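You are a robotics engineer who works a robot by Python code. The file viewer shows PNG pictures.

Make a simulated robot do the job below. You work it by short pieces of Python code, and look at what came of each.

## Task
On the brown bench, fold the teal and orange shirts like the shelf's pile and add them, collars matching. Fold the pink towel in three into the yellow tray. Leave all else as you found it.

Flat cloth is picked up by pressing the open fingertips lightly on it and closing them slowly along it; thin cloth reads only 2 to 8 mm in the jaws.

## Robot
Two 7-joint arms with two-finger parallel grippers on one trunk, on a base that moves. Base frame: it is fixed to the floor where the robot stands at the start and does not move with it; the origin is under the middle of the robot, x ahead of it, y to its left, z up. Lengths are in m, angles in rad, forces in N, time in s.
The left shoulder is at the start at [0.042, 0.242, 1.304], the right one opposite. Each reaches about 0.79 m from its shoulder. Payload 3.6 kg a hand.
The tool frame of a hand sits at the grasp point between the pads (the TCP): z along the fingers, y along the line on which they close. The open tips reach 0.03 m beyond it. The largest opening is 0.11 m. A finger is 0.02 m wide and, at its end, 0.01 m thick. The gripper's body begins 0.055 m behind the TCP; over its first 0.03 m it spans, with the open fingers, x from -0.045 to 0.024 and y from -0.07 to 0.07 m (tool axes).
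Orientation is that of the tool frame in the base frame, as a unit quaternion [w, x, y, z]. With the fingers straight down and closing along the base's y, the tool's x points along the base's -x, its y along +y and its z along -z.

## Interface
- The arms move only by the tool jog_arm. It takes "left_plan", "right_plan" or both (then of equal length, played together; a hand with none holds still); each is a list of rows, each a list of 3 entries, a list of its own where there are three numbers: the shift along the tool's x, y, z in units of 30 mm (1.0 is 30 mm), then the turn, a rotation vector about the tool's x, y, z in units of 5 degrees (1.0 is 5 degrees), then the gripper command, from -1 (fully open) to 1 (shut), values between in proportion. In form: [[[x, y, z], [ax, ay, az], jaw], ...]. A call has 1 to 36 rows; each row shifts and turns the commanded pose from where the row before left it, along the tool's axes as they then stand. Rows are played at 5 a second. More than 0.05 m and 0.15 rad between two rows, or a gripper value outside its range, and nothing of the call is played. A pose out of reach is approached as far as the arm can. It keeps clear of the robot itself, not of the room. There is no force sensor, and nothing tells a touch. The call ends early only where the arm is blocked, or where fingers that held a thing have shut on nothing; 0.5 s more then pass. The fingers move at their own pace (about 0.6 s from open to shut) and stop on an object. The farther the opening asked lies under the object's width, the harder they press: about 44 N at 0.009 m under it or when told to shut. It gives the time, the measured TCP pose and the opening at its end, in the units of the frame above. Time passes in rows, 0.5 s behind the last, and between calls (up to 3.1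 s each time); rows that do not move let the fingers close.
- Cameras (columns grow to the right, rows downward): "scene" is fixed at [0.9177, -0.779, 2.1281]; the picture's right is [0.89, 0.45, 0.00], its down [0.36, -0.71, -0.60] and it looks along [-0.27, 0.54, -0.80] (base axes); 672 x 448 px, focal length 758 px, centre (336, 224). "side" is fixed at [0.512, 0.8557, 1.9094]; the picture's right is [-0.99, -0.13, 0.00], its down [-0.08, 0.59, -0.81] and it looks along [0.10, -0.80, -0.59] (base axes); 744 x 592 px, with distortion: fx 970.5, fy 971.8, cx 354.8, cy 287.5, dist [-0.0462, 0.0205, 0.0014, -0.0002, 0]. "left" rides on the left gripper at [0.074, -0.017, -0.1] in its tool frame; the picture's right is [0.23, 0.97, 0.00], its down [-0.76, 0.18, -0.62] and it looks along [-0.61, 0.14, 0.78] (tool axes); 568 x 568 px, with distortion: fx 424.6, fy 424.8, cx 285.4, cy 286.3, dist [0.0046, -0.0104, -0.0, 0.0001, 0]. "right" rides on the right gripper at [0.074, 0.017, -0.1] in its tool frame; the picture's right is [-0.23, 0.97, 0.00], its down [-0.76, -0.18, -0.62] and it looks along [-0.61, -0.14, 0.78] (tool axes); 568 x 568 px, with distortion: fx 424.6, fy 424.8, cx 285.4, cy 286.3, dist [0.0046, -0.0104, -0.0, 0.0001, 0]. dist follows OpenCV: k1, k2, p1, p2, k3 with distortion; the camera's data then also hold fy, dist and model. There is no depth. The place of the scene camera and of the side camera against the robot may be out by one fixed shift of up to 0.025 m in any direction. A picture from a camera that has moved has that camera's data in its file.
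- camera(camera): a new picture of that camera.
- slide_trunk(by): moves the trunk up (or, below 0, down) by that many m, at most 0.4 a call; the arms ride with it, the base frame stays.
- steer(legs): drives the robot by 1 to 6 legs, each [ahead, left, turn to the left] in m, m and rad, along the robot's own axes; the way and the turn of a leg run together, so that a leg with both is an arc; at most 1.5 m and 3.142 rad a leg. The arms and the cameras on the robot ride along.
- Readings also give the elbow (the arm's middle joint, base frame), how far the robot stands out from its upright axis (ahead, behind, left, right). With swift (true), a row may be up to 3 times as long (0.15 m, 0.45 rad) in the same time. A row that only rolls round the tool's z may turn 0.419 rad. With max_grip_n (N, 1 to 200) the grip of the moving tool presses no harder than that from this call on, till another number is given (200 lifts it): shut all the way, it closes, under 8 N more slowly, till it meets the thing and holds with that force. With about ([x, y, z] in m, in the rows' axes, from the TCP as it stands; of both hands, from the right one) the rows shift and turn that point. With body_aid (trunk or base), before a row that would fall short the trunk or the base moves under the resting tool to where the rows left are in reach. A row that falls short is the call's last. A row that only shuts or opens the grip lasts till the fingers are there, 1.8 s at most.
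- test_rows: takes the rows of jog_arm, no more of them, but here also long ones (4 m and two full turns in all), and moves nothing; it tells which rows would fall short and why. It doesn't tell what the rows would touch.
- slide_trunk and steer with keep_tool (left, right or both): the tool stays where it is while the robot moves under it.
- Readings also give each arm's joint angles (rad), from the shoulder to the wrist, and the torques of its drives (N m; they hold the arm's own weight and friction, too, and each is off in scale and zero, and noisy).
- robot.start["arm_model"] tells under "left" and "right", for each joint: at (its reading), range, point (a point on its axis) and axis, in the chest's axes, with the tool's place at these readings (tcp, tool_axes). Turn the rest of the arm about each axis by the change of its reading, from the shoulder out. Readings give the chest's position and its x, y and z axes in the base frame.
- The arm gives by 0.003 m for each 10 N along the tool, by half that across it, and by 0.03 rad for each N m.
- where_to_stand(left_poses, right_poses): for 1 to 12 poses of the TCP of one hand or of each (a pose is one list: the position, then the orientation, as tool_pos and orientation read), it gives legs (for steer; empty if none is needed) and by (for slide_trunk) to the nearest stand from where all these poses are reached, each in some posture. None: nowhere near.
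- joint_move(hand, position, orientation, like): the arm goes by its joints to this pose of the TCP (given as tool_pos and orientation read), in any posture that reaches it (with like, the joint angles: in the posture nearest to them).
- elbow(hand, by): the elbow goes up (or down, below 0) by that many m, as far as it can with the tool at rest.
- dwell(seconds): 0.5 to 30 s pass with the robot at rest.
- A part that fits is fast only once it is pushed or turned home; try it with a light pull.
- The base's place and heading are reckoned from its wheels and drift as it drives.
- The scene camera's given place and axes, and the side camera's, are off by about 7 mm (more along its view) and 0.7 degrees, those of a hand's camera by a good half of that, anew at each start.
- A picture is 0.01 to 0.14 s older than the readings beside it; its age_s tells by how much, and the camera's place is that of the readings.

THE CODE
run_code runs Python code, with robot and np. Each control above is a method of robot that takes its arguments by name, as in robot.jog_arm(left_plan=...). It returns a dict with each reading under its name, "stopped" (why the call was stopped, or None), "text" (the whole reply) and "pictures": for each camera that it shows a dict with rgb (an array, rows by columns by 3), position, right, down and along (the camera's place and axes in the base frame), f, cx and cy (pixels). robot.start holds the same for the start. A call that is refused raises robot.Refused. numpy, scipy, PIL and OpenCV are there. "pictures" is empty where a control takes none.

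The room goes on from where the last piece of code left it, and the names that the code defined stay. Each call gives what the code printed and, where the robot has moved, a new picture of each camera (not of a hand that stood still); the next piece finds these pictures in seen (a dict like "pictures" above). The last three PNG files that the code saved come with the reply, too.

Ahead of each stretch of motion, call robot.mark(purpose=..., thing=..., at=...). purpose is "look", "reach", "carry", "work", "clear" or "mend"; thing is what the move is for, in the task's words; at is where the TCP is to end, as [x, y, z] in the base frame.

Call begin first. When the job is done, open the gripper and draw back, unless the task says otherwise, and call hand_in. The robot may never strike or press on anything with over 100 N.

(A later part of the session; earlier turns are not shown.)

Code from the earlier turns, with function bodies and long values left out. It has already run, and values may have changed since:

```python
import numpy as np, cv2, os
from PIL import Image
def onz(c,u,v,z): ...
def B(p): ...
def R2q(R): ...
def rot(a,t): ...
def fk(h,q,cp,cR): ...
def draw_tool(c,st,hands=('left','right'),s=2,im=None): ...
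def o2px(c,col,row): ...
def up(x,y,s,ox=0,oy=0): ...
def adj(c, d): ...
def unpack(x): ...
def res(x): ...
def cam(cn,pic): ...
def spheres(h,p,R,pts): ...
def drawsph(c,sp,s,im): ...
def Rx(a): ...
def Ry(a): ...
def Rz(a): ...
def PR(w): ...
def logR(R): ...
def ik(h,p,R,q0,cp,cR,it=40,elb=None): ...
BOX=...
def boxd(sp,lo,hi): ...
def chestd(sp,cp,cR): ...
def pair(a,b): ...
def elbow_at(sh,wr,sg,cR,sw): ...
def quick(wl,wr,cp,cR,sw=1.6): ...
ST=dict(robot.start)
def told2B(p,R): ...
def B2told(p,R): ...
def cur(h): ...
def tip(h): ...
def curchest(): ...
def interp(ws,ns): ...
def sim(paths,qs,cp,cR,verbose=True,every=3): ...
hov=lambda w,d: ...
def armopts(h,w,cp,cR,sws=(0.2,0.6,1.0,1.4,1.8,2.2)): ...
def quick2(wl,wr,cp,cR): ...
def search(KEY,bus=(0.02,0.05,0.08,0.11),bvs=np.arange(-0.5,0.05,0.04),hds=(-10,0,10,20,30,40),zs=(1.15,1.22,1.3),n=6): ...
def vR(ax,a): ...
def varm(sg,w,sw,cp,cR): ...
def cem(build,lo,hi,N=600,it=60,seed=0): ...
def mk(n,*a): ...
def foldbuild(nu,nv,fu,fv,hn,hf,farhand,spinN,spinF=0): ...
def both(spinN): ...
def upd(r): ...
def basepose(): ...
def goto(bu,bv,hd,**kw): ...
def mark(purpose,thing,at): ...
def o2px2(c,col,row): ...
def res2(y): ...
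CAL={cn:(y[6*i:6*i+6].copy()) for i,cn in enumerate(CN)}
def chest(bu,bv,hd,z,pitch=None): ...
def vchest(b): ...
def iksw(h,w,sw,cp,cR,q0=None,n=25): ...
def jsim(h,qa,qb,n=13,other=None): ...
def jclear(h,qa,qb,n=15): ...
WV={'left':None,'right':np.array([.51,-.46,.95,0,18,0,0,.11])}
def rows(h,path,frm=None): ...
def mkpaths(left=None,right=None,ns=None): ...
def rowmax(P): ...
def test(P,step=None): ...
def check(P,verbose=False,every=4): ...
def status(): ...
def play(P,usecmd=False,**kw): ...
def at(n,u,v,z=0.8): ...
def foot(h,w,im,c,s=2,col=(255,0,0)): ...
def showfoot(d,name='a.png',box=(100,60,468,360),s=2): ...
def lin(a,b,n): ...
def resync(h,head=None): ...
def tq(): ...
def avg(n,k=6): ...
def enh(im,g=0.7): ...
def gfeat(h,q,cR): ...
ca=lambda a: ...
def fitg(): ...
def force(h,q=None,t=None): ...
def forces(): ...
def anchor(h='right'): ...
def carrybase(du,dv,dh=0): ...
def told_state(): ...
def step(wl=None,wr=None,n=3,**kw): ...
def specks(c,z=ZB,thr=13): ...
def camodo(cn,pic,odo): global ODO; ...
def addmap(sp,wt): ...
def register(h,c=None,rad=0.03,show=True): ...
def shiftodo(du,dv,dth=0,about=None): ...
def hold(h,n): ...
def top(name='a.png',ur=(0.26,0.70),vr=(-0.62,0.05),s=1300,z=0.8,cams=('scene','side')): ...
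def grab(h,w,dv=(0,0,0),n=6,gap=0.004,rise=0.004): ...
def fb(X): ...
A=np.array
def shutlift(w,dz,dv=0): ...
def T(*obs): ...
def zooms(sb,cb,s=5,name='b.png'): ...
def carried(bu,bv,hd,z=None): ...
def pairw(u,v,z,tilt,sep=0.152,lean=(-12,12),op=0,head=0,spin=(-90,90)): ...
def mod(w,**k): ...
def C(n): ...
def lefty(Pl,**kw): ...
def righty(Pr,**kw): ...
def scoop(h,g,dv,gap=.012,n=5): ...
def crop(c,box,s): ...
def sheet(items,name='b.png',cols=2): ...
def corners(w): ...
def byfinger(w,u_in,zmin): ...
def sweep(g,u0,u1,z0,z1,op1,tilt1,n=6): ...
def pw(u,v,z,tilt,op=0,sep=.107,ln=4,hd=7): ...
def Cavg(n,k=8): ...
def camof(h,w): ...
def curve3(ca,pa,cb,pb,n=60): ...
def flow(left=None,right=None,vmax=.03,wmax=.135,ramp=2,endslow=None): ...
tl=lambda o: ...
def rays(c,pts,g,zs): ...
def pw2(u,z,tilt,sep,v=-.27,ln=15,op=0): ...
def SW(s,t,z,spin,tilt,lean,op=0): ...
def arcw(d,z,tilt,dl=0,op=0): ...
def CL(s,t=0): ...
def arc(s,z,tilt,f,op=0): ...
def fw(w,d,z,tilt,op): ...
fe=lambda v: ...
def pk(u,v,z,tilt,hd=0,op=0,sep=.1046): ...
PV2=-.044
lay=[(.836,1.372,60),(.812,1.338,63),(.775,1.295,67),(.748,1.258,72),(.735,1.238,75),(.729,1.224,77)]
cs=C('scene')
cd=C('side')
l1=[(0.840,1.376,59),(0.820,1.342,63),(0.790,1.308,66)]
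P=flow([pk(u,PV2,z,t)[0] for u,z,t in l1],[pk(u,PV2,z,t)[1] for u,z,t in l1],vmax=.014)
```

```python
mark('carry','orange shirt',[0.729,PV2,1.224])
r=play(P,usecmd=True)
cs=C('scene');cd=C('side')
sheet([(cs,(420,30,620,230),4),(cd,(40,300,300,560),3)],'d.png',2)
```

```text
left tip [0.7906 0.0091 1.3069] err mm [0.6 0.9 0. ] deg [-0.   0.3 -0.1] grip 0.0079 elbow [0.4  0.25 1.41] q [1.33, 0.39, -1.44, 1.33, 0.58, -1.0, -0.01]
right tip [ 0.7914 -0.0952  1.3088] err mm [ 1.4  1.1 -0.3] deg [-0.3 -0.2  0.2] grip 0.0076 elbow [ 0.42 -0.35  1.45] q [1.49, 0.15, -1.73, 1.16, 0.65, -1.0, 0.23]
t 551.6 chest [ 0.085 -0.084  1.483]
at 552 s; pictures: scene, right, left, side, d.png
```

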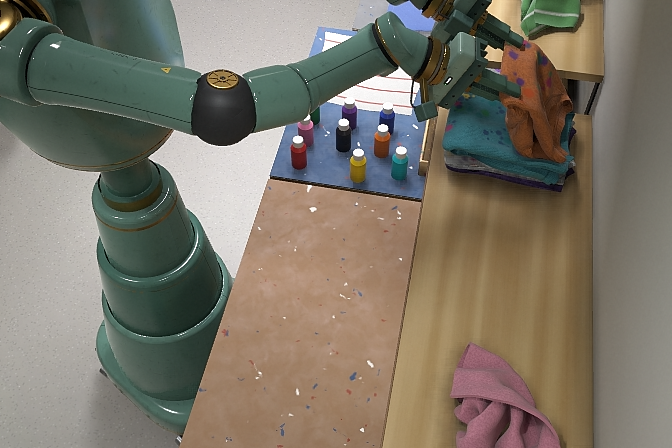

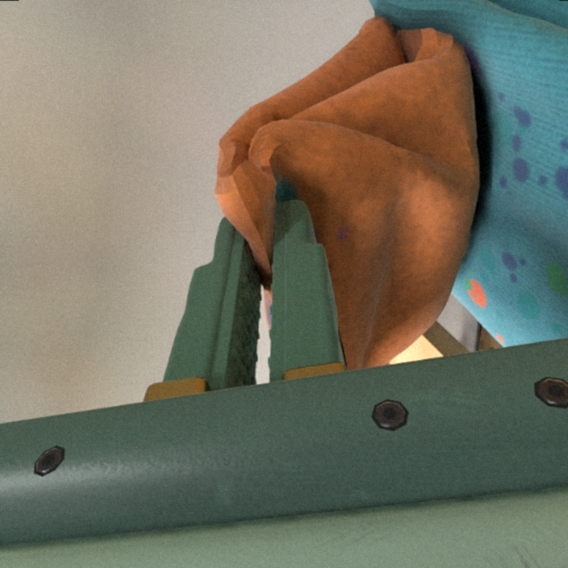

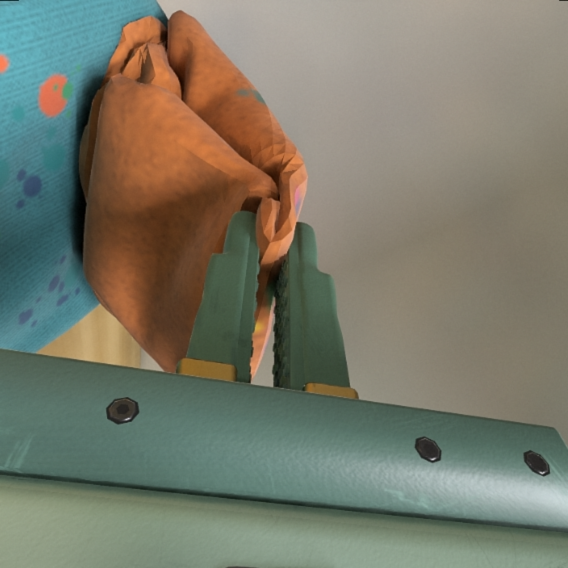

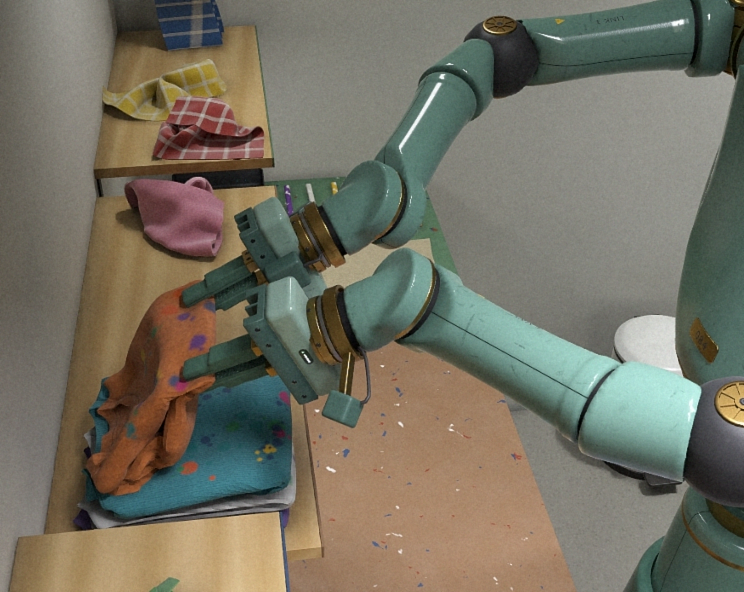

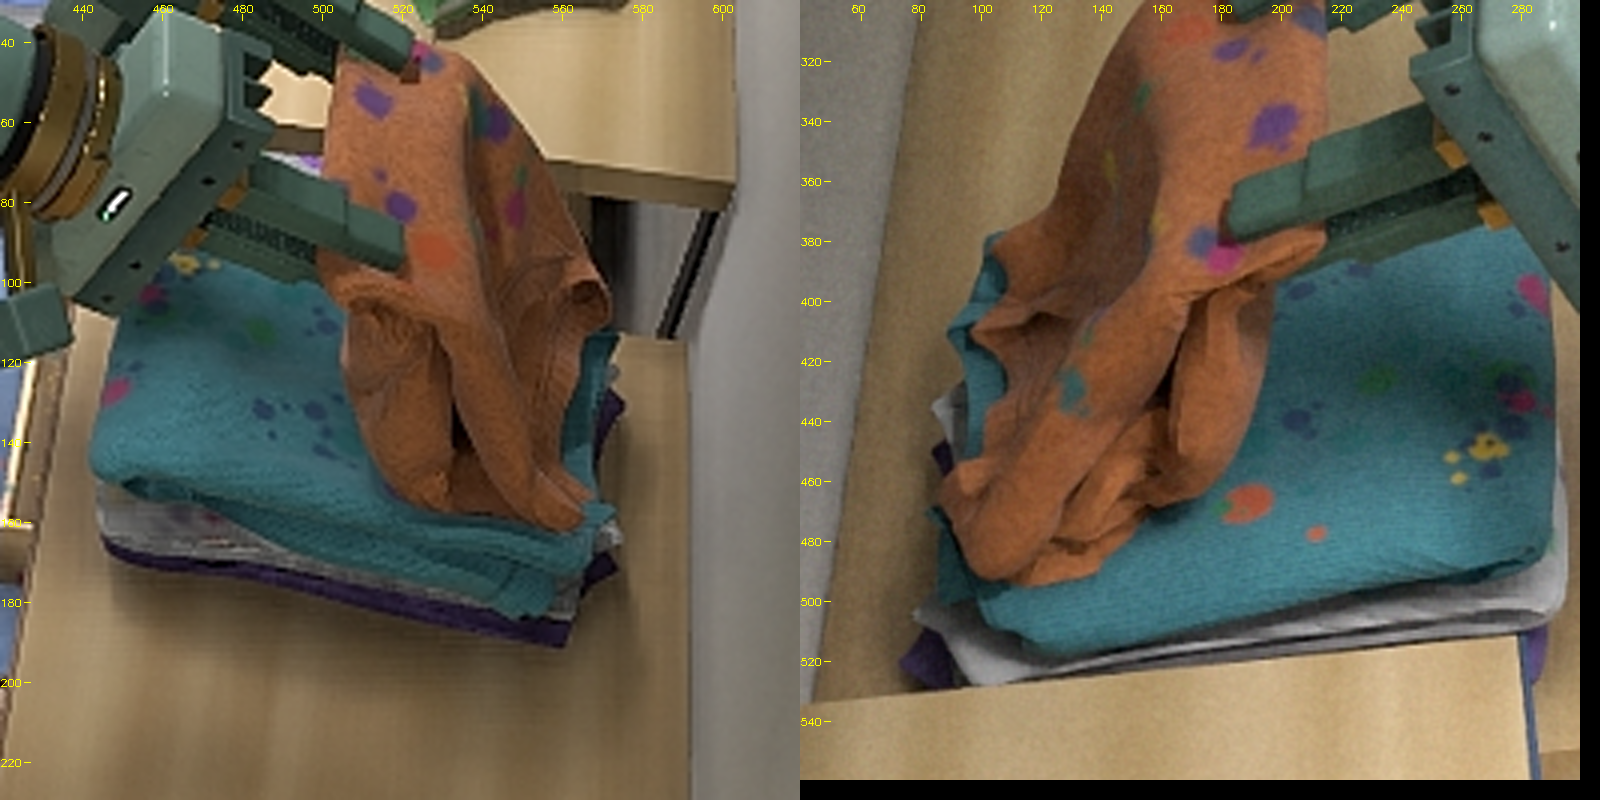

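```python
l1=[(0.756,1.278,70),(0.728,1.248,74)]
P=flow([pk(u,PV2,z,t)[0] for u,z,t in l1],[pk(u,PV2,z,t)[1] for u,z,t in l1],vmax=.014)
print(len(P['left']),check(P,True,3))
r=play(P,usecmd=True)
cs=C('scene');cd=C('side')
sheet([(cs,(400,30,600,230),4),(cd,(60,300,320,560),3)],'d.png',2)
```

```text
0  l q[ 1.3  0.4 -1.4  1.3  0.6 -1.   0. ] e0.000 el[0.39 0.25 1.41] d0.51 r q[ 1.5  0.2 -1.7  1.2  0.6 -1.   0.3] e0.000 el[ 0.42 -0.35  1.45] d0.53
3  l q[ 1.2  0.4 -1.4  1.5  0.4 -1.1  0.1] e0.000 el[0.38 0.26 1.38] d0.48 r q[ 1.4  0.2 -1.7  1.3  0.5 -1.1  0.4] e0.000 el[ 0.41 -0.36  1.43] d0.51
6  l q[ 1.1  0.5 -1.4  1.6  0.2 -1.1  0.3] e0.000 el[0.37 0.27 1.36] d0.47 r q[ 1.3  0.2 -1.7  1.4  0.3 -1.2  0.5] e0.000 el[ 0.4  -0.37  1.4 ] d0.50
8  l q[ 1.1  0.5 -1.4  1.6  0.1 -1.1  0.3] e0.000 el[0.36 0.28 1.35] d0.47 r q[ 1.3  0.2 -1.7  1.4  0.3 -1.3  0.6] e0.000 el[ 0.4  -0.37  1.39] d0.49
close: {'pair': (0.015, 5)}
9 {'left': array([ 1.08115136,  0.47906547, -1.43531541,  1.57452845,  0.13808664, -1.12667138,  0.3024443 ]), 'right': array([ 1.30150422,  0.24283574, -1.74542405,  1.42421388,  0.28089753, -1.25323032,  0.58122443])}
left tip [0.7284 0.0091 1.2471] err mm [0.4 0.7 0.1] deg [-0.  -0.1  0.3] grip 0.0076 elbow [0.36 0.27 1.34] q [1.07, 0.48, -1.42, 1.58, 0.13, -1.13, 0.29]
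right tip [ 0.7278 -0.0956  1.249 ] err mm [-0.1  0.6 -0. ] deg [ 0.  -0.   0.2] grip 0.0076 elbow [ 0.4  -0.37  1.4 ] q [1.31, 0.24, -1.75, 1.43, 0.28, -1.25, 0.58]
t 557.5 chest [ 0.085 -0.084  1.482]
at 558 s; pictures: scene, right, left, side, d.png
```

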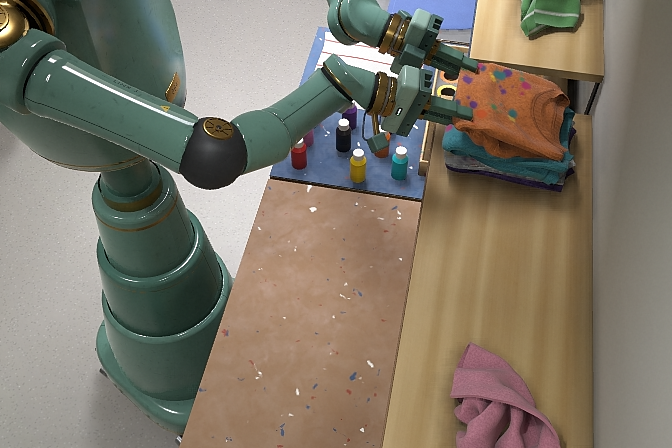

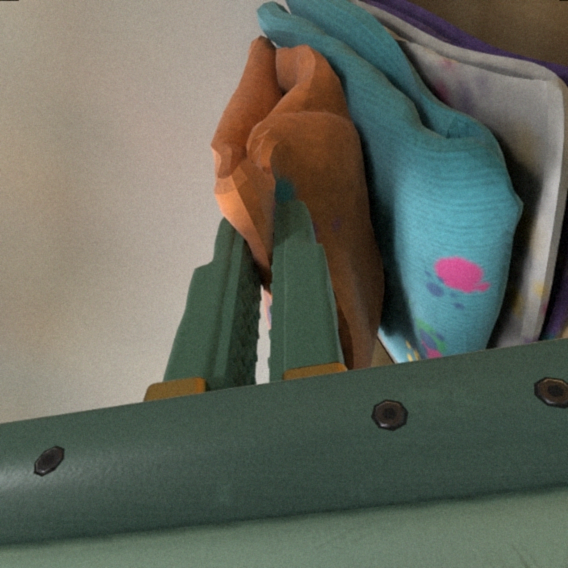

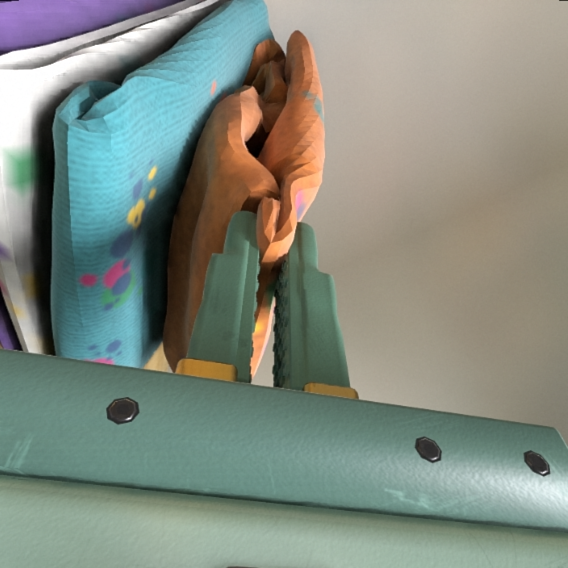

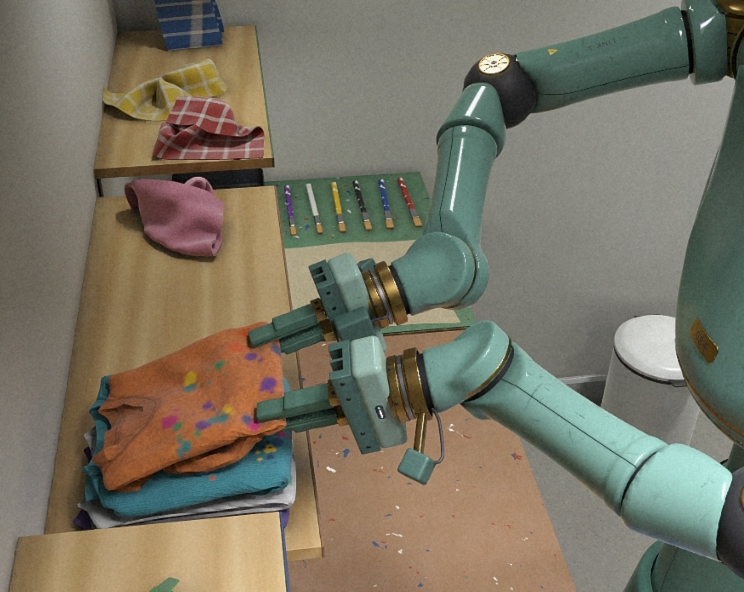

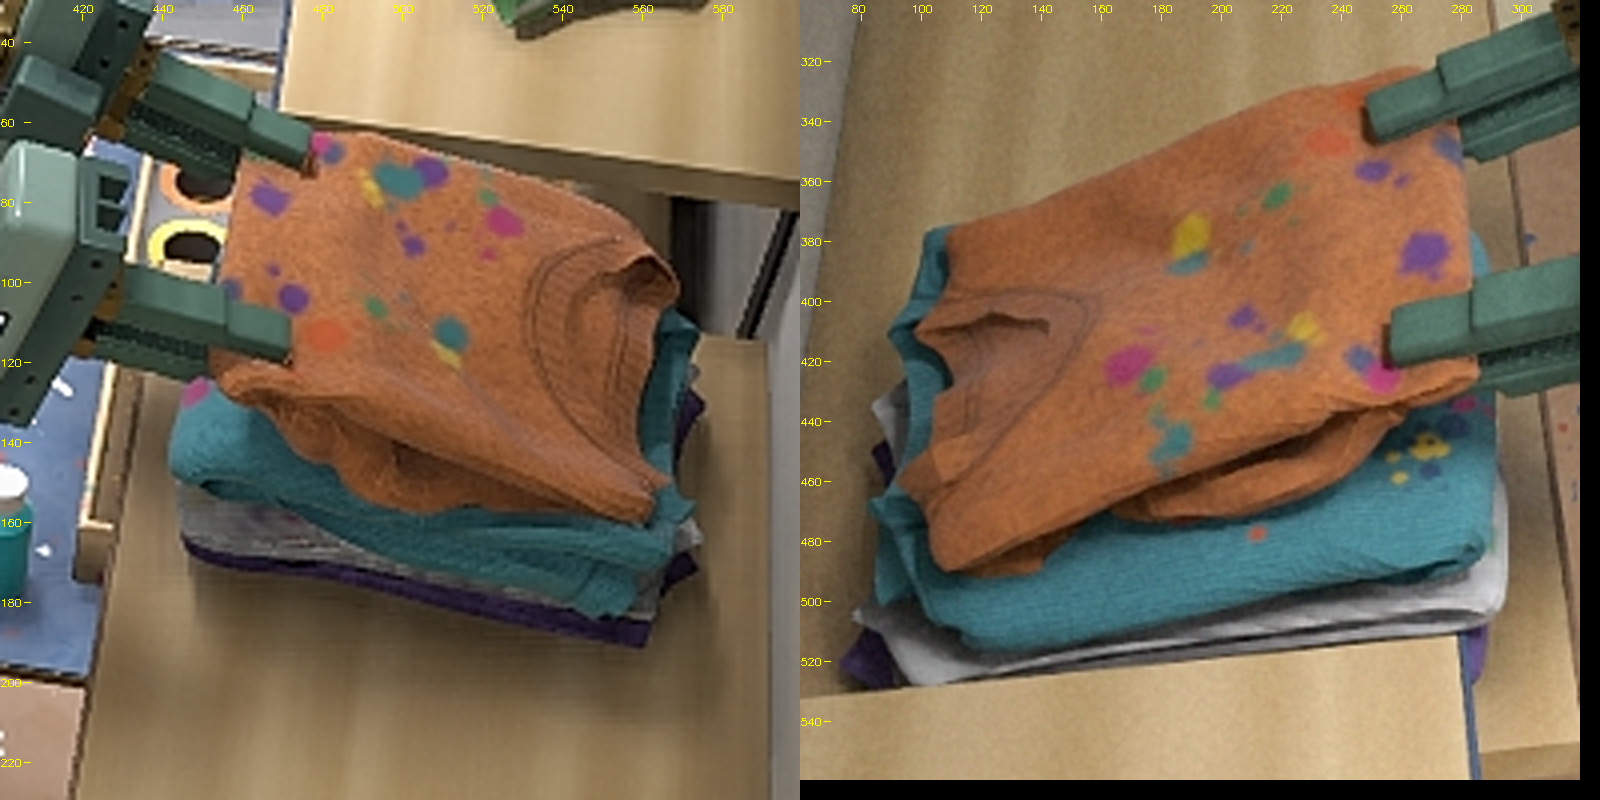

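```python
l1=[(0.721,1.224,78)]
P=flow([pk(u,PV2,z,t)[0] for u,z,t in l1],[pk(u,PV2,z,t)[1] for u,z,t in l1],vmax=.012)
print(len(P['left']),check(P,True,3))
r=play(P,usecmd=True)
cs=C('scene');cd=C('side')
sheet([(cs,(400,30,600,230),4),(cd,(60,300,320,560),3)],'d.png',2)
```

```text
0  l q[ 1.1  0.5 -1.4  1.6  0.1 -1.1  0.3] e0.000 el[0.36 0.27 1.34] d0.47 r q[ 1.3  0.2 -1.8  1.4  0.3 -1.3  0.6] e0.000 el[ 0.4  -0.37  1.39] d0.49
3  l q[ 1.   0.5 -1.4  1.5 -0.  -1.1  0.4] e0.000 el[0.35 0.27 1.33] d0.47 r q[ 1.2  0.2 -1.8  1.4  0.1 -1.3  0.7] e0.000 el[ 0.4  -0.37  1.37] d0.50
4  l q[ 1.   0.5 -1.4  1.5 -0.1 -1.1  0.4] e0.000 el[0.35 0.27 1.32] d0.47 r q[ 1.2  0.2 -1.8  1.4  0.1 -1.3  0.7] e0.000 el[ 0.39 -0.37  1.37] d0.50
close: {'pair': (0.014, 3)}
5 {'left': array([ 0.99136483,  0.46448474, -1.42852435,  1.53851531, -0.06584063, -1.10369478,  0.39727772]), 'right': array([ 1.23336621,  0.2254094 , -1.77802628,  1.38653442,  0.12867882, -1.27818301,  0.69218104])}
left tip [0.7216 0.0093 1.2228] err mm [ 0.6  1.  -0. ] deg [ 0.   0.3 -0.1] grip 0.0076 elbow [0.35 0.27 1.33] q [1.01, 0.47, -1.45, 1.54, -0.05, -1.11, 0.41]
right tip [ 0.7214 -0.095   1.2249] err mm [ 0.4  1.3 -0. ] deg [0.1 0.1 0.1] grip 0.0076 elbow [ 0.39 -0.37  1.37] q [1.23, 0.22, -1.77, 1.39, 0.13, -1.27, 0.68]
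t 560.9 chest [ 0.086 -0.084  1.482]
at 561 s; pictures: scene, right, left, side, d.png
```

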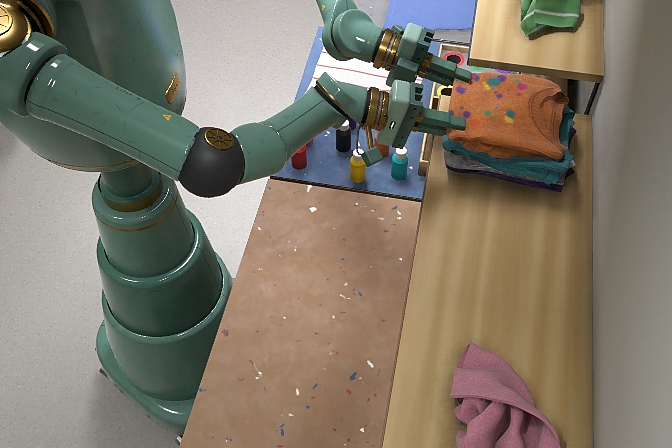

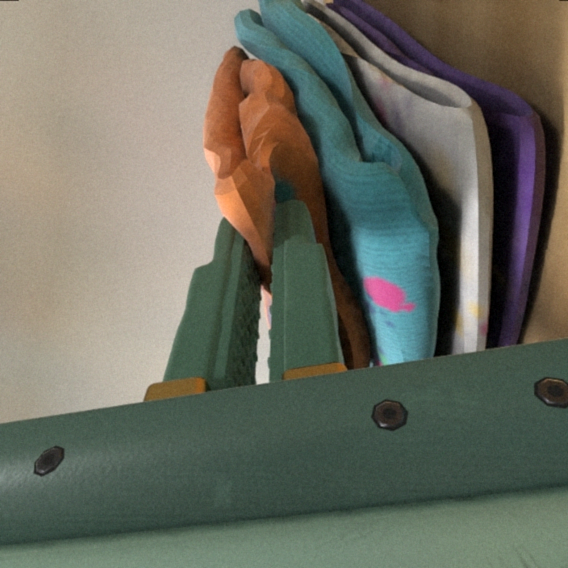

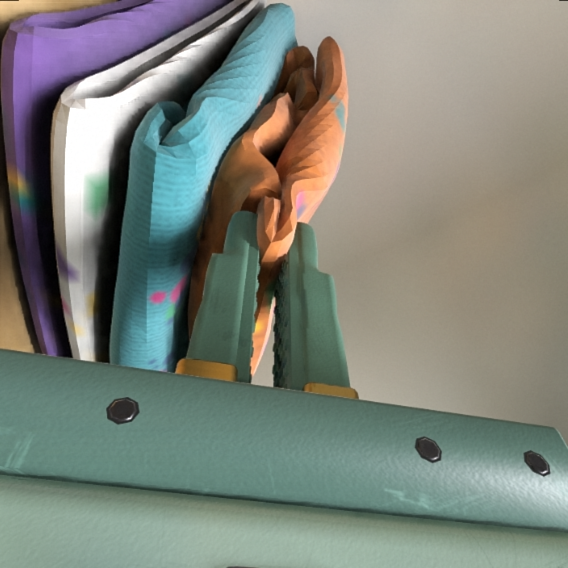

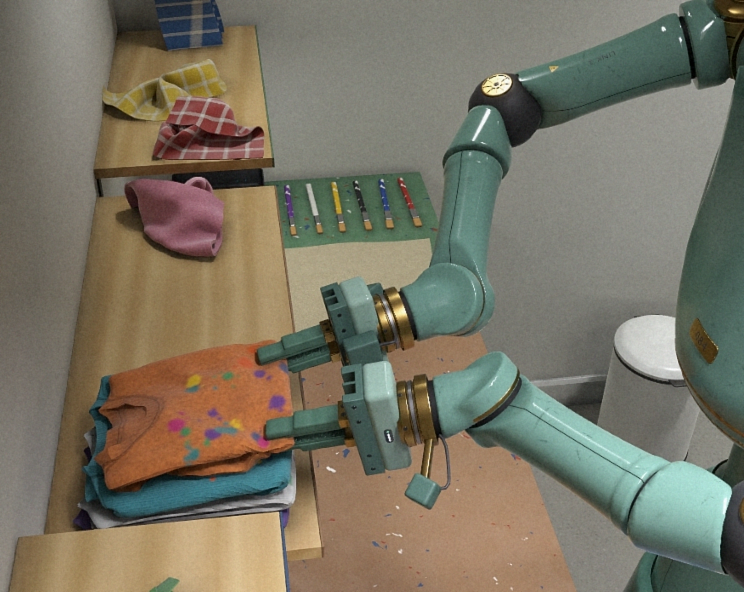

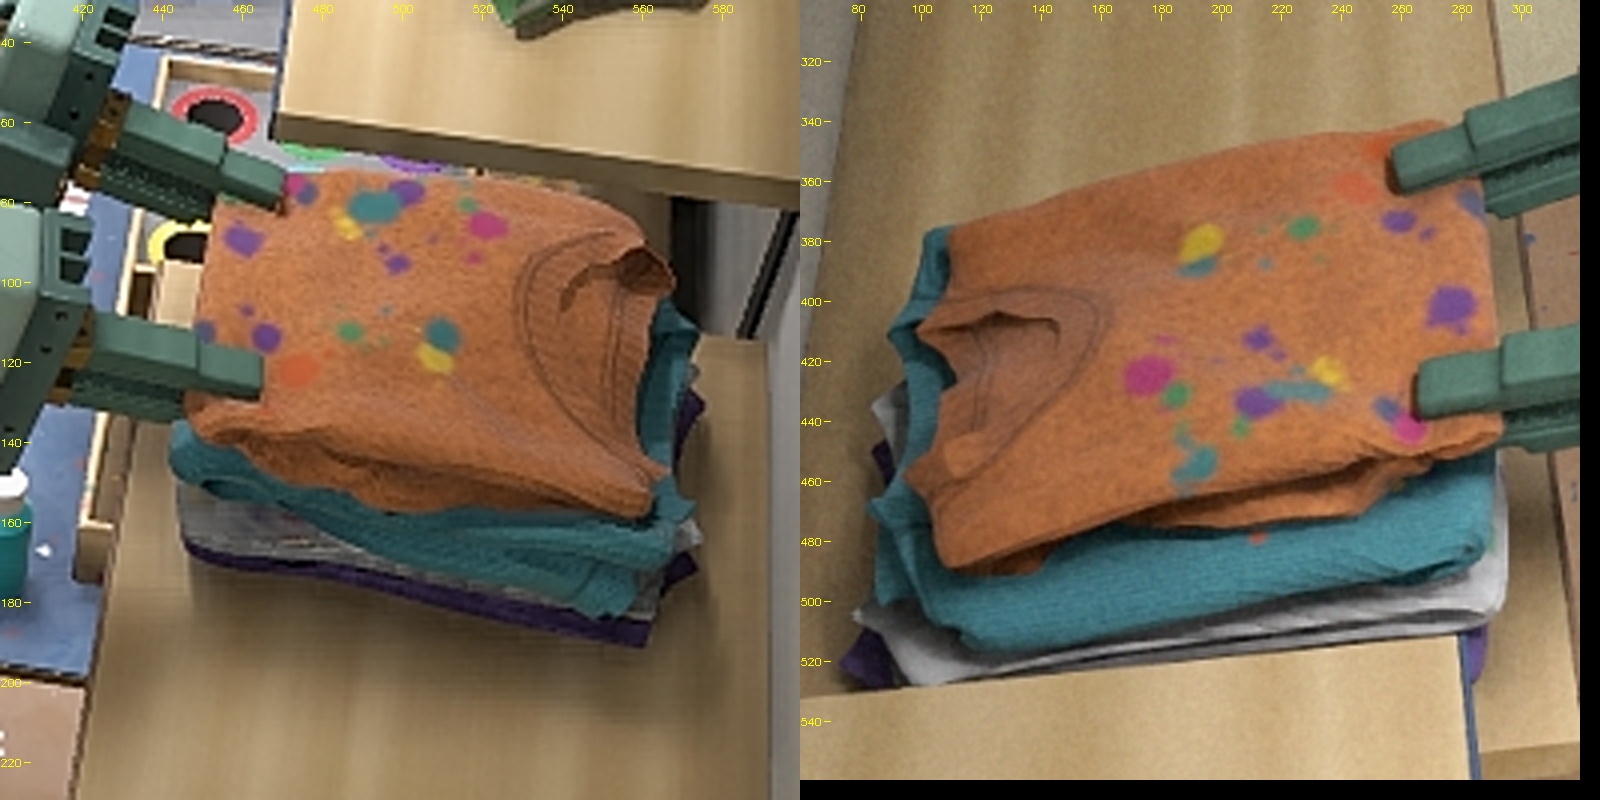

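```python
mark('clear','orange shirt',[0.63,PV2,1.25])
o1=pk(0.720,PV2,1.229,78,op=0.022);o2=pk(0.718,PV2,1.233,78,op=0.030)
Pa={h:np.array([o1[i],o2[i],o2[i]]) for i,h in enumerate(('left','right'))}
sv={h:WV[h].copy() for h in WV}
for i,h in enumerate(('left','right')): WV[h]=o2[i].copy()
l1=[(0.685,1.238,78),(0.63,1.255,76)]
Pb=flow([pk(u,PV2,z,t,op=.03)[0] for u,z,t in l1],[pk(u,PV2,z,t,op=.03)[1] for u,z,t in l1],vmax=.018)
WV.update(sv)
P={h:np.vstack([Pa[h],Pb[h]]) for h in Pa}
print(len(P['left']),check(P,True,3))
r=play(P,usecmd=True)
cs=C('scene');cd=C('side')
sheet([(cs,(400,30,600,230),4),(cd,(60,300,320,560),3)],'d.png',2)
```

```text
0  l q[ 1.   0.5 -1.4  1.6 -0.  -1.1  0.4] e0.000 el[0.35 0.27 1.33] d0.47 r q[ 1.2  0.2 -1.8  1.4  0.1 -1.3  0.7] e0.000 el[ 0.39 -0.37  1.37] d0.50
3  l q[ 1.   0.5 -1.4  1.6 -0.  -1.2  0.4] e0.000 el[0.35 0.28 1.33] d0.46 r q[ 1.2  0.2 -1.8  1.5  0.2 -1.3  0.7] e0.000 el[ 0.39 -0.38  1.37] d0.49
6  l q[ 1.   0.5 -1.4  1.8  0.  -1.3  0.4] e0.000 el[0.34 0.29 1.32] d0.42 r q[ 1.2  0.3 -1.7  1.6  0.2 -1.5  0.7] e0.000 el[ 0.39 -0.39  1.36] d0.45
9  l q[ 0.9  0.6 -1.4  2.   0.1 -1.4  0.4] e0.000 el[0.33 0.31 1.32] d0.38 r q[ 1.2  0.3 -1.7  1.8  0.3 -1.6  0.7] e0.000 el[ 0.38 -0.4   1.36] d0.42
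10  l q[ 0.9  0.6 -1.4  2.   0.1 -1.5  0.4] e0.000 el[0.33 0.31 1.32] d0.38 r q[ 1.2  0.3 -1.7  1.8  0.3 -1.7  0.7] e0.000 el[ 0.38 -0.41  1.36] d0.41
close: {'pair': (0.014, 0)}
11 {'left': array([ 0.91570816,  0.59543287, -1.3905511 ,  1.97914683,  0.10646707, -1.45004814,  0.37631949]), 'right': array([ 1.16993554,  0.34660089, -1.67945012,  1.83339105,  0.28757474, -1.66150087,  0.66187185])}
left tip [0.6306 0.0094 1.2541] err mm [0.6 1.1 0.1] deg [-0.1  0.   0.1] grip 0.0295 elbow [0.32 0.31 1.32] q [0.92, 0.6, -1.39, 1.98, 0.1, -1.45, 0.38]
right tip [ 0.6307 -0.0948  1.2561] err mm [ 0.6  1.4 -0. ] deg [ 0.1 -0.2  0.1] grip 0.0295 elbow [ 0.38 -0.4   1.36] q [1.18, 0.34, -1.69, 1.83, 0.29, -1.66, 0.67]
t 564.2 chest [ 0.085 -0.084  1.483]
at 564 s; pictures: scene, right, left, side, d.png
```

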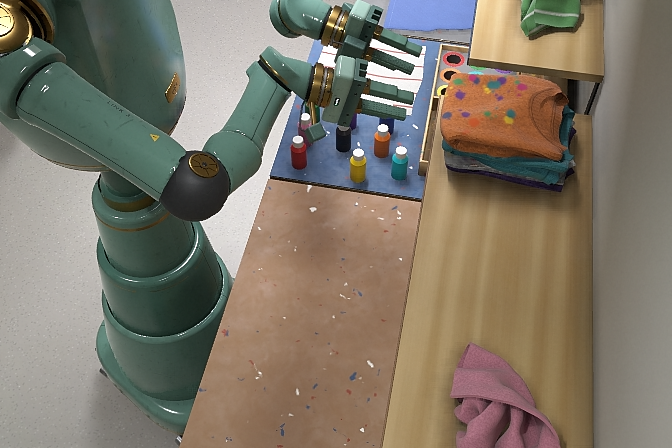

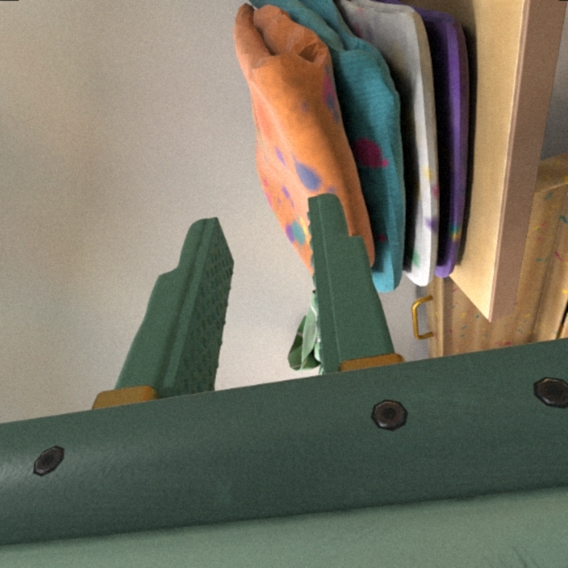

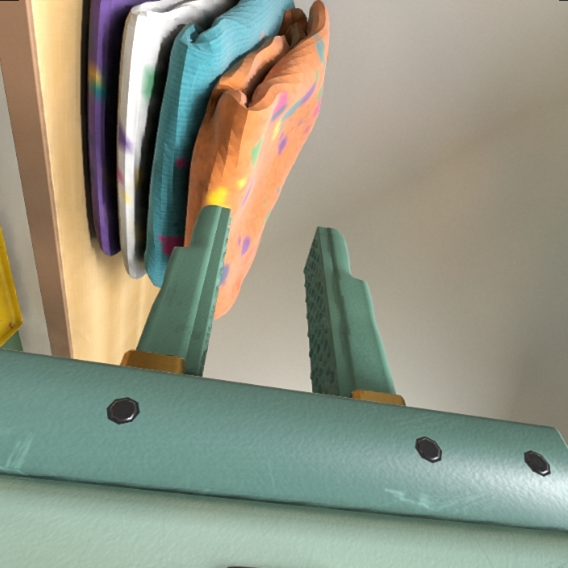

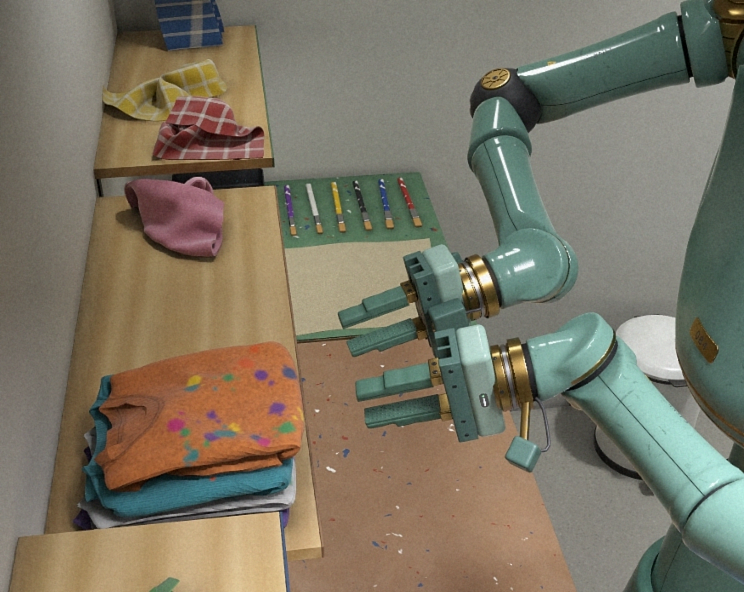

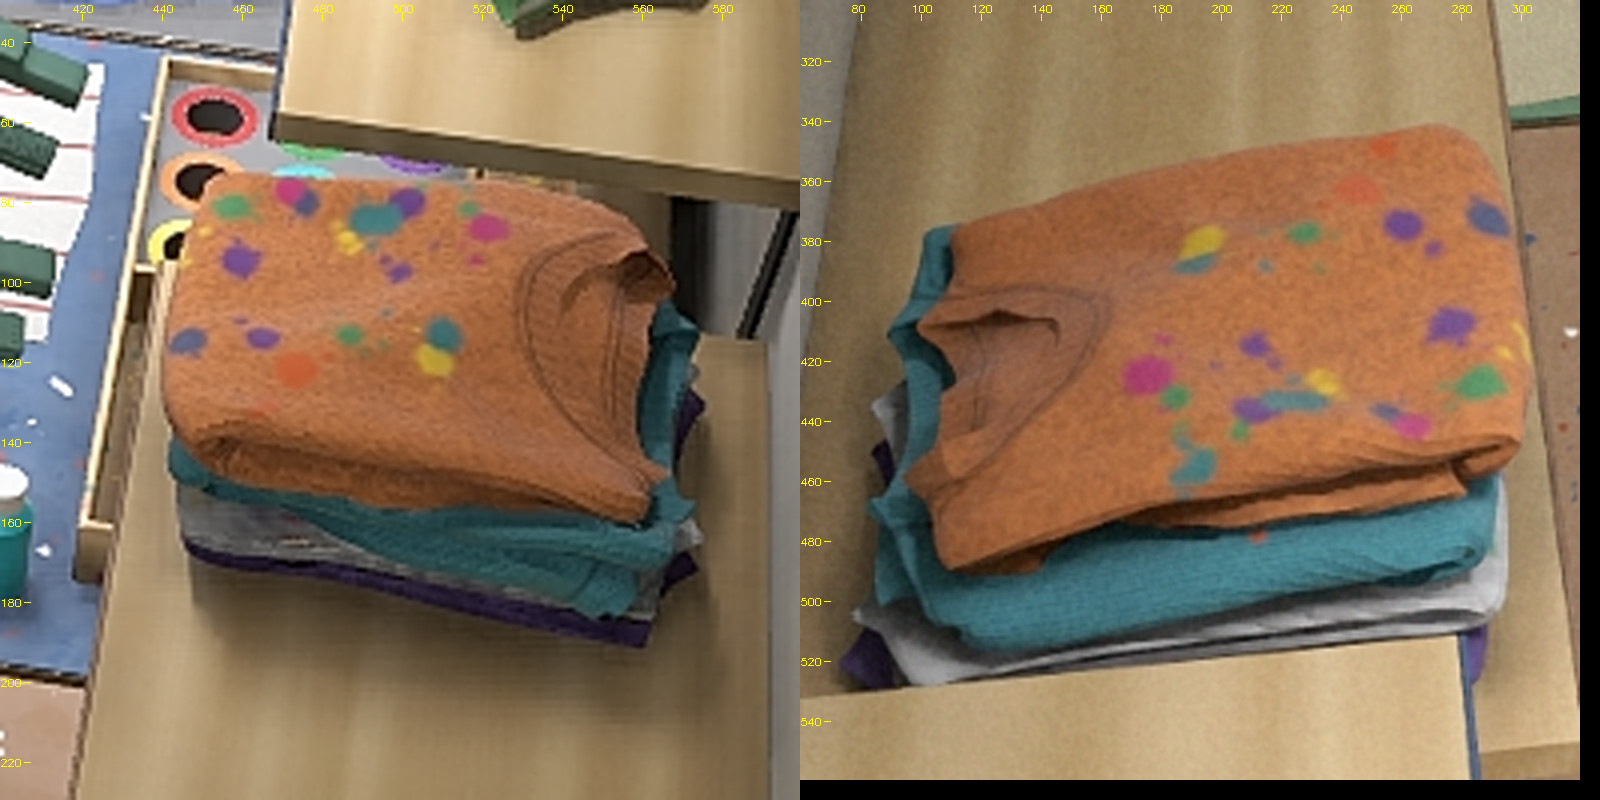

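```python
cs=Cavg('scene',8);cd=Cavg('side',8)
def u8(c): 
    c=dict(c);c['rgb']=np.clip(c['rgb'],0,255).astype('u1');return c
cs=u8(cs);cd=u8(cd)
sheet([(cs,(440,330,580,448),6),(cd,(110,160,240,275),6)],'d.png',2)
```

```text
at 564 s; pictures: d.png
```

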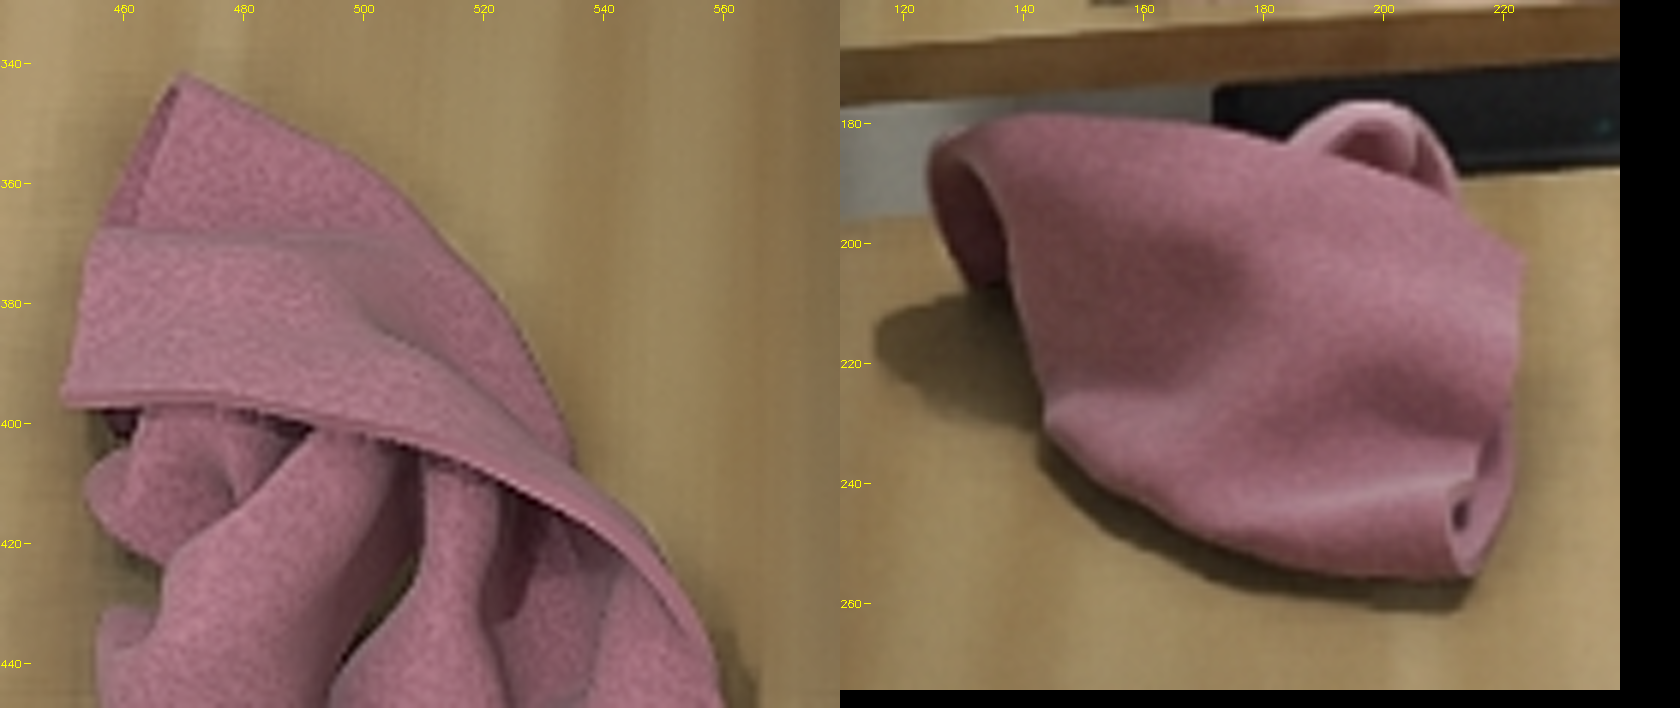

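```python
print(T((cs,450,397),(cd,223,202)))
print(T((cs,470,342),(cd,214,255)))
print(T((cs,456,368),(cd,221,224)))
e1=curve3(cs,[(450,397),(465,396),(480,397),(500,402),(520,410),(540,421),(552,434)],cd,[(223,202),(212,194),(200,188),(185,183),(170,180),(150,178),(138,179),(128,182)])
e2=curve3(cs,[(450,397),(453,382),(456,368),(462,356),(470,342)],cd,[(223,202),(222,215),(221,228),(221,240),(219,248),(214,255)])
print(BOX, CAL if 'CAL' in globals() else None)
```

```text
(array([ 0.753, -0.538,  1.159]), [0.0003, 0.0003])
(array([ 0.772, -0.437,  1.136]), [0.0019, 0.0019])
(array([ 0.758, -0.49 ,  1.152]), [0.0005, 0.0005])
(450, 397) [223. 202.] [ 0.753 -0.538  1.159] [0.0003, 0.0003]
(465, 396) [210. 193.] [ 0.771 -0.54   1.174] [0.0, 0.0]
(480, 397) [197. 187.] [ 0.79  -0.542  1.184] [0.0001, 0.0001]
(500, 402) [178. 182.] [ 0.815 -0.548  1.192] [0.0003, 0.0003]
(520, 410) [161. 179.] [ 0.84  -0.555  1.194] [0.0003, 0.0003]
(540, 421) [143. 179.] [ 0.867 -0.564  1.192] [0.0002, 0.0002]
(552, 434) [132. 181.] [ 0.884 -0.574  1.183] [0.0, 0.0]
(450, 397) [223. 202.] [ 0.753 -0.538  1.159] [0.0003, 0.0003]
(453, 382) [223. 208.] [ 0.755 -0.517  1.162] [0.0, 0.0]
(456, 368) [222. 219.] [ 0.757 -0.493  1.157] [0.0, 0.0]
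(462, 356) [218. 250.] [ 0.765 -0.458  1.129] [0.0, 0.0]
(470, 342) [214. 255.] [ 0.772 -0.437  1.136] [0.0021, 0.0021]
{'shelf': ([0.673, -0.635, 1.104], [0.95, 0.078, 1.127]), 'shelfL': ([0.712, 0.09, 1.183], [0.97, 0.8, 1.207]), 'shelfR': ([0.66, -1.4, 1.17], [0.96, -0.64, 1.215]), 'wall': ([0.943, -2, 0], [2, 2, 3]), 'bench': ([0.313, -1.4, 0.76], [0.93, 0.8, 0.797]), 'paintbox': ([0.66, 0.12, 0.79], [0.95, 0.5, 0.99]), 'tray': ([0.79, -0.64, 0.79], [0.93, -0.3, 0.825]), 'bottles': ([0.35, 0.13, 0.79], [0.65, 0.33, 0.88])} {'scene': array([ 0.00086392, -0.00192541,  0.00761463, -0.00486748,  0.00166482,  0.00156999]), 'side': array([-0.00236014, -0.00567452,  0.00179308, -0.00583966,  0.00072128, -0.00915412]), 'left': array([ 0.00596863, -0.00493673, -0.00577933,  0.00452932, -0.00569495,  0.00008202]), 'right': array([ 0.00556732, -0.00268981,  0.00189197, -0.00134605,  0.00505847,  0.00532087])}
at 564 s; pictures: none, as the robot has not moved
```

```python
print('bin',B(onz(cd,655,487,0)).round(2),B(onz(cd,600,450,0)).round(2))
cp,cR=curchest();cp2=cp+A([0,-0.296,0])
qs={h:ST[h+'_joint angles'] for h in('left','right')}
for hd in (0,15,30):
  for tl in (55,65):
    a=mod(WV['right'],dv=-.296);l=mod(WV['left'],dv=-.296)
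    g=A([.775,-.525,1.165,90,tl,0,hd,.035])
    print(hd,tl);sim({'right':lin(a,g,10),'left':lin(l,mod(l,dv=.05),10)},qs,cp2,cR,True,20)
```

```text
bin [-0.29 -0.9   0.  ] [-0.19 -1.04  0.  ]
0 55
0  l q[ 0.9  0.6 -1.4  2.   0.1 -1.4  0.4] e0.000 el[0.32 0.02 1.32] d0.38 r q[ 1.2  0.4 -1.7  1.8  0.3 -1.6  0.6] e0.000 el[ 0.38 -0.71  1.37] d0.42
9  l q[ 0.9  0.8 -1.4  2.   0.1 -1.3  0.4] e0.000 el[0.3  0.05 1.34] d0.37 r q[ 1.3  0.3 -1.8  1.1  0.6 -0.9  0.2] e0.000 el[ 0.4  -0.7   1.41] d0.54
close: {'pair': (0.033, 0), ('right', 'shelf'): (0.039, 9), ('right', 'shelfR'): (0.015, 9)}
0 65
0  l q[ 0.9  0.6 -1.4  2.   0.1 -1.4  0.4] e0.000 el[0.32 0.02 1.32] d0.38 r q[ 1.2  0.4 -1.7  1.8  0.3 -1.6  0.7] e0.000 el[ 0.38 -0.71  1.37] d0.42
9  l q[ 0.9  0.8 -1.4  2.   0.1 -1.3  0.4] e0.000 el[0.3  0.05 1.34] d0.37 r q[ 1.3  0.4 -1.8  1.2  0.3 -0.9  0.5] e0.000 el[ 0.39 -0.71  1.39] d0.53
close: {'pair': (0.033, 0), ('right', 'shelf'): (0.02, 9), ('right', 'shelfR'): (0.015, 9)}
15 55
0  l q[ 0.9  0.6 -1.4  2.   0.1 -1.4  0.4] e0.000 el[0.32 0.02 1.32] d0.38 r q[ 1.2  0.4 -1.7  1.8  0.3 -1.6  0.6] e0.000 el[ 0.38 -0.71  1.37] d0.42
9  l q[ 0.9  0.8 -1.4  2.   0.1 -1.3  0.4] e0.000 el[0.3  0.05 1.34] d0.37 r q[ 1.5  0.4 -2.1  1.2  0.6 -0.5  0.1] e0.000 el[ 0.4  -0.72  1.43] d0.54
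close: {'pair': (0.036, 0), ('right', 'shelfR'): (-0.005, 9), ('right', 'shelf'): (0.038, 9)}
15 65
0  l q[ 0.9  0.6 -1.4  2.   0.1 -1.4  0.4] e0.000 el[0.32 0.02 1.32] d0.38 r q[ 1.2  0.4 -1.7  1.8  0.3 -1.6  0.7] e0.000 el[ 0.38 -0.71  1.37] d0.42
9  l q[ 0.9  0.8 -1.4  2.   0.1 -1.3  0.4] e0.000 el[0.3  0.05 1.34] d0.37 r q[ 1.3  0.4 -2.   1.2  0.  -0.5  0.5] e0.000 el[ 0.39 -0.73  1.4 ] d0.53
close: {'pair': (0.036, 0), ('right', 'shelfR'): (-0.022, 9), ('right', 'shelf'): (0.019, 9)}
30 55
0  l q[ 0.9  0.6 -1.4  2.   0.1 -1.4  0.4] e0.000 el[0.32 0.02 1.32] d0.38 r q[ 1.2  0.4 -1.7  1.8  0.3 -1.5  0.6] e0.000 el[ 0.38 -0.72  1.38] d0.42
9  l q[ 0.9  0.8 -1.4  2.   0.1 -1.3  0.4] e0.000 el[0.3  0.05 1.34] d0.37 r q[ 1.5  0.4 -2.2  1.   0.3 -0.   0.1] e0.000 el[ 0.4  -0.72  1.45] d0.55
close: {'pair': (0.039, 0), ('right', 'shelfR'): (-0.006, 9), ('right', 'shelf'): (0.037, 9)}
30 65
0  l q[ 0.9  0.6 -1.4  2.   0.1 -1.4  0.4] e0.000 el[0.32 0.02 1.32] d0.38 r q[ 1.2  0.4 -1.7  1.8  0.3 -1.5  0.6] e0.000 el[ 0.38 -0.72  1.37] d0.42
9  l q[ 0.9  0.8 -1.4  2.   0.1 -1.3  0.4] e0.000 el[0.3  0.05 1.34] d0.37 r q[ 1.3  0.5 -1.8  1.1 -0.4 -0.1  0.5] e0.000 el[ 0.38 -0.75  1.39] d0.55
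close: {'pair': (0.039, 0), ('right', 'shelfR'): (-0.022, 8), ('right', 'shelf'): (0.017, 9)}
at 564 s; pictures: none, as the robot has not moved
```

```python
for hd,tl,spn in ((30,60,112),(25,58,115),(35,60,120)):
    a=mod(WV['right'],dv=-.286);l=mod(WV['left'],dv=-.286)
    g=A([.770,-.523,1.165,spn,tl,0,hd,.035])
    print(hd,tl);sim({'right':lin(a,g,10),'left':lin(l,mod(l,dv=.05),10)},qs,cp+A([0,-.286,0]),cR,True,20)
mark('reach','pink towel',[0.63,-0.38,1.256])
r=carrybase(0,-0.286)
resync('left');resync('right');status()
```

```text
30 60
0  l q[ 0.9  0.6 -1.4  2.   0.1 -1.4  0.4] e0.000 el[0.32 0.03 1.32] d0.38 r q[ 1.2  0.4 -1.7  1.8  0.3 -1.5  0.6] e0.000 el[ 0.38 -0.71  1.38] d0.42
9  l q[ 0.9  0.8 -1.4  2.   0.1 -1.3  0.4] e0.000 el[0.3  0.06 1.34] d0.37 r q[ 1.4  0.5 -2.1  1.1 -0.3 -0.1  0.1] e0.000 el[ 0.39 -0.73  1.42] d0.54
close: {'pair': (0.04, 0), ('right', 'shelfR'): (0.011, 9), ('right', 'shelf'): (0.028, 9)}
25 58
0  l q[ 0.9  0.6 -1.4  2.   0.1 -1.4  0.4] e0.000 el[0.32 0.03 1.32] d0.38 r q[ 1.2  0.4 -1.7  1.8  0.3 -1.5  0.6] e0.000 el[ 0.38 -0.71  1.38] d0.42
9  l q[ 0.9  0.8 -1.4  2.   0.1 -1.3  0.4] e0.000 el[0.3  0.06 1.34] d0.37 r q[ 1.5  0.4 -2.2  1.1  0.  -0.2  0. ] e0.000 el[ 0.39 -0.72  1.44] d0.54
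close: {'pair': (0.039, 0), ('right', 'shelfR'): (0.019, 9), ('right', 'shelf'): (0.033, 9)}
35 60
0  l q[ 0.9  0.6 -1.4  2.   0.1 -1.4  0.4] e0.000 el[0.32 0.03 1.32] d0.38 r q[ 1.2  0.4 -1.8  1.8  0.3 -1.5  0.6] e0.000 el[ 0.38 -0.71  1.38] d0.42
9  l q[ 0.9  0.8 -1.4  2.   0.1 -1.3  0.4] e0.000 el[0.3  0.06 1.34] d0.37 r q[ 1.3  0.5 -1.9  1.  -0.5  0.1  0. ] e0.000 el[ 0.38 -0.74  1.41] d0.55
close: {'pair': (0.041, 0), ('right', 'shelfR'): (0.002, 9), ('right', 'shelf'): (0.029, 9)}
base [ 0.082 -0.378  0.052]
left tip [ 0.6315 -0.2843  1.2541] err mm [ 0. -0.  0.] deg [0. 0. 0.] grip 0.0295 elbow [0.33 0.02 1.32] q [0.92, 0.6, -1.39, 1.98, 0.1, -1.45, 0.38]
right tip [ 0.6311 -0.3885  1.2559] err mm [ 0. -0. -0.] deg [0. 0. 0.] grip 0.0295 elbow [ 0.38 -0.7   1.36] q [1.18, 0.34, -1.69, 1.83, 0.28, -1.66, 0.68]
t 566.9 chest [ 0.086 -0.378  1.483]
at 567 s; pictures: scene, right, left, side
```

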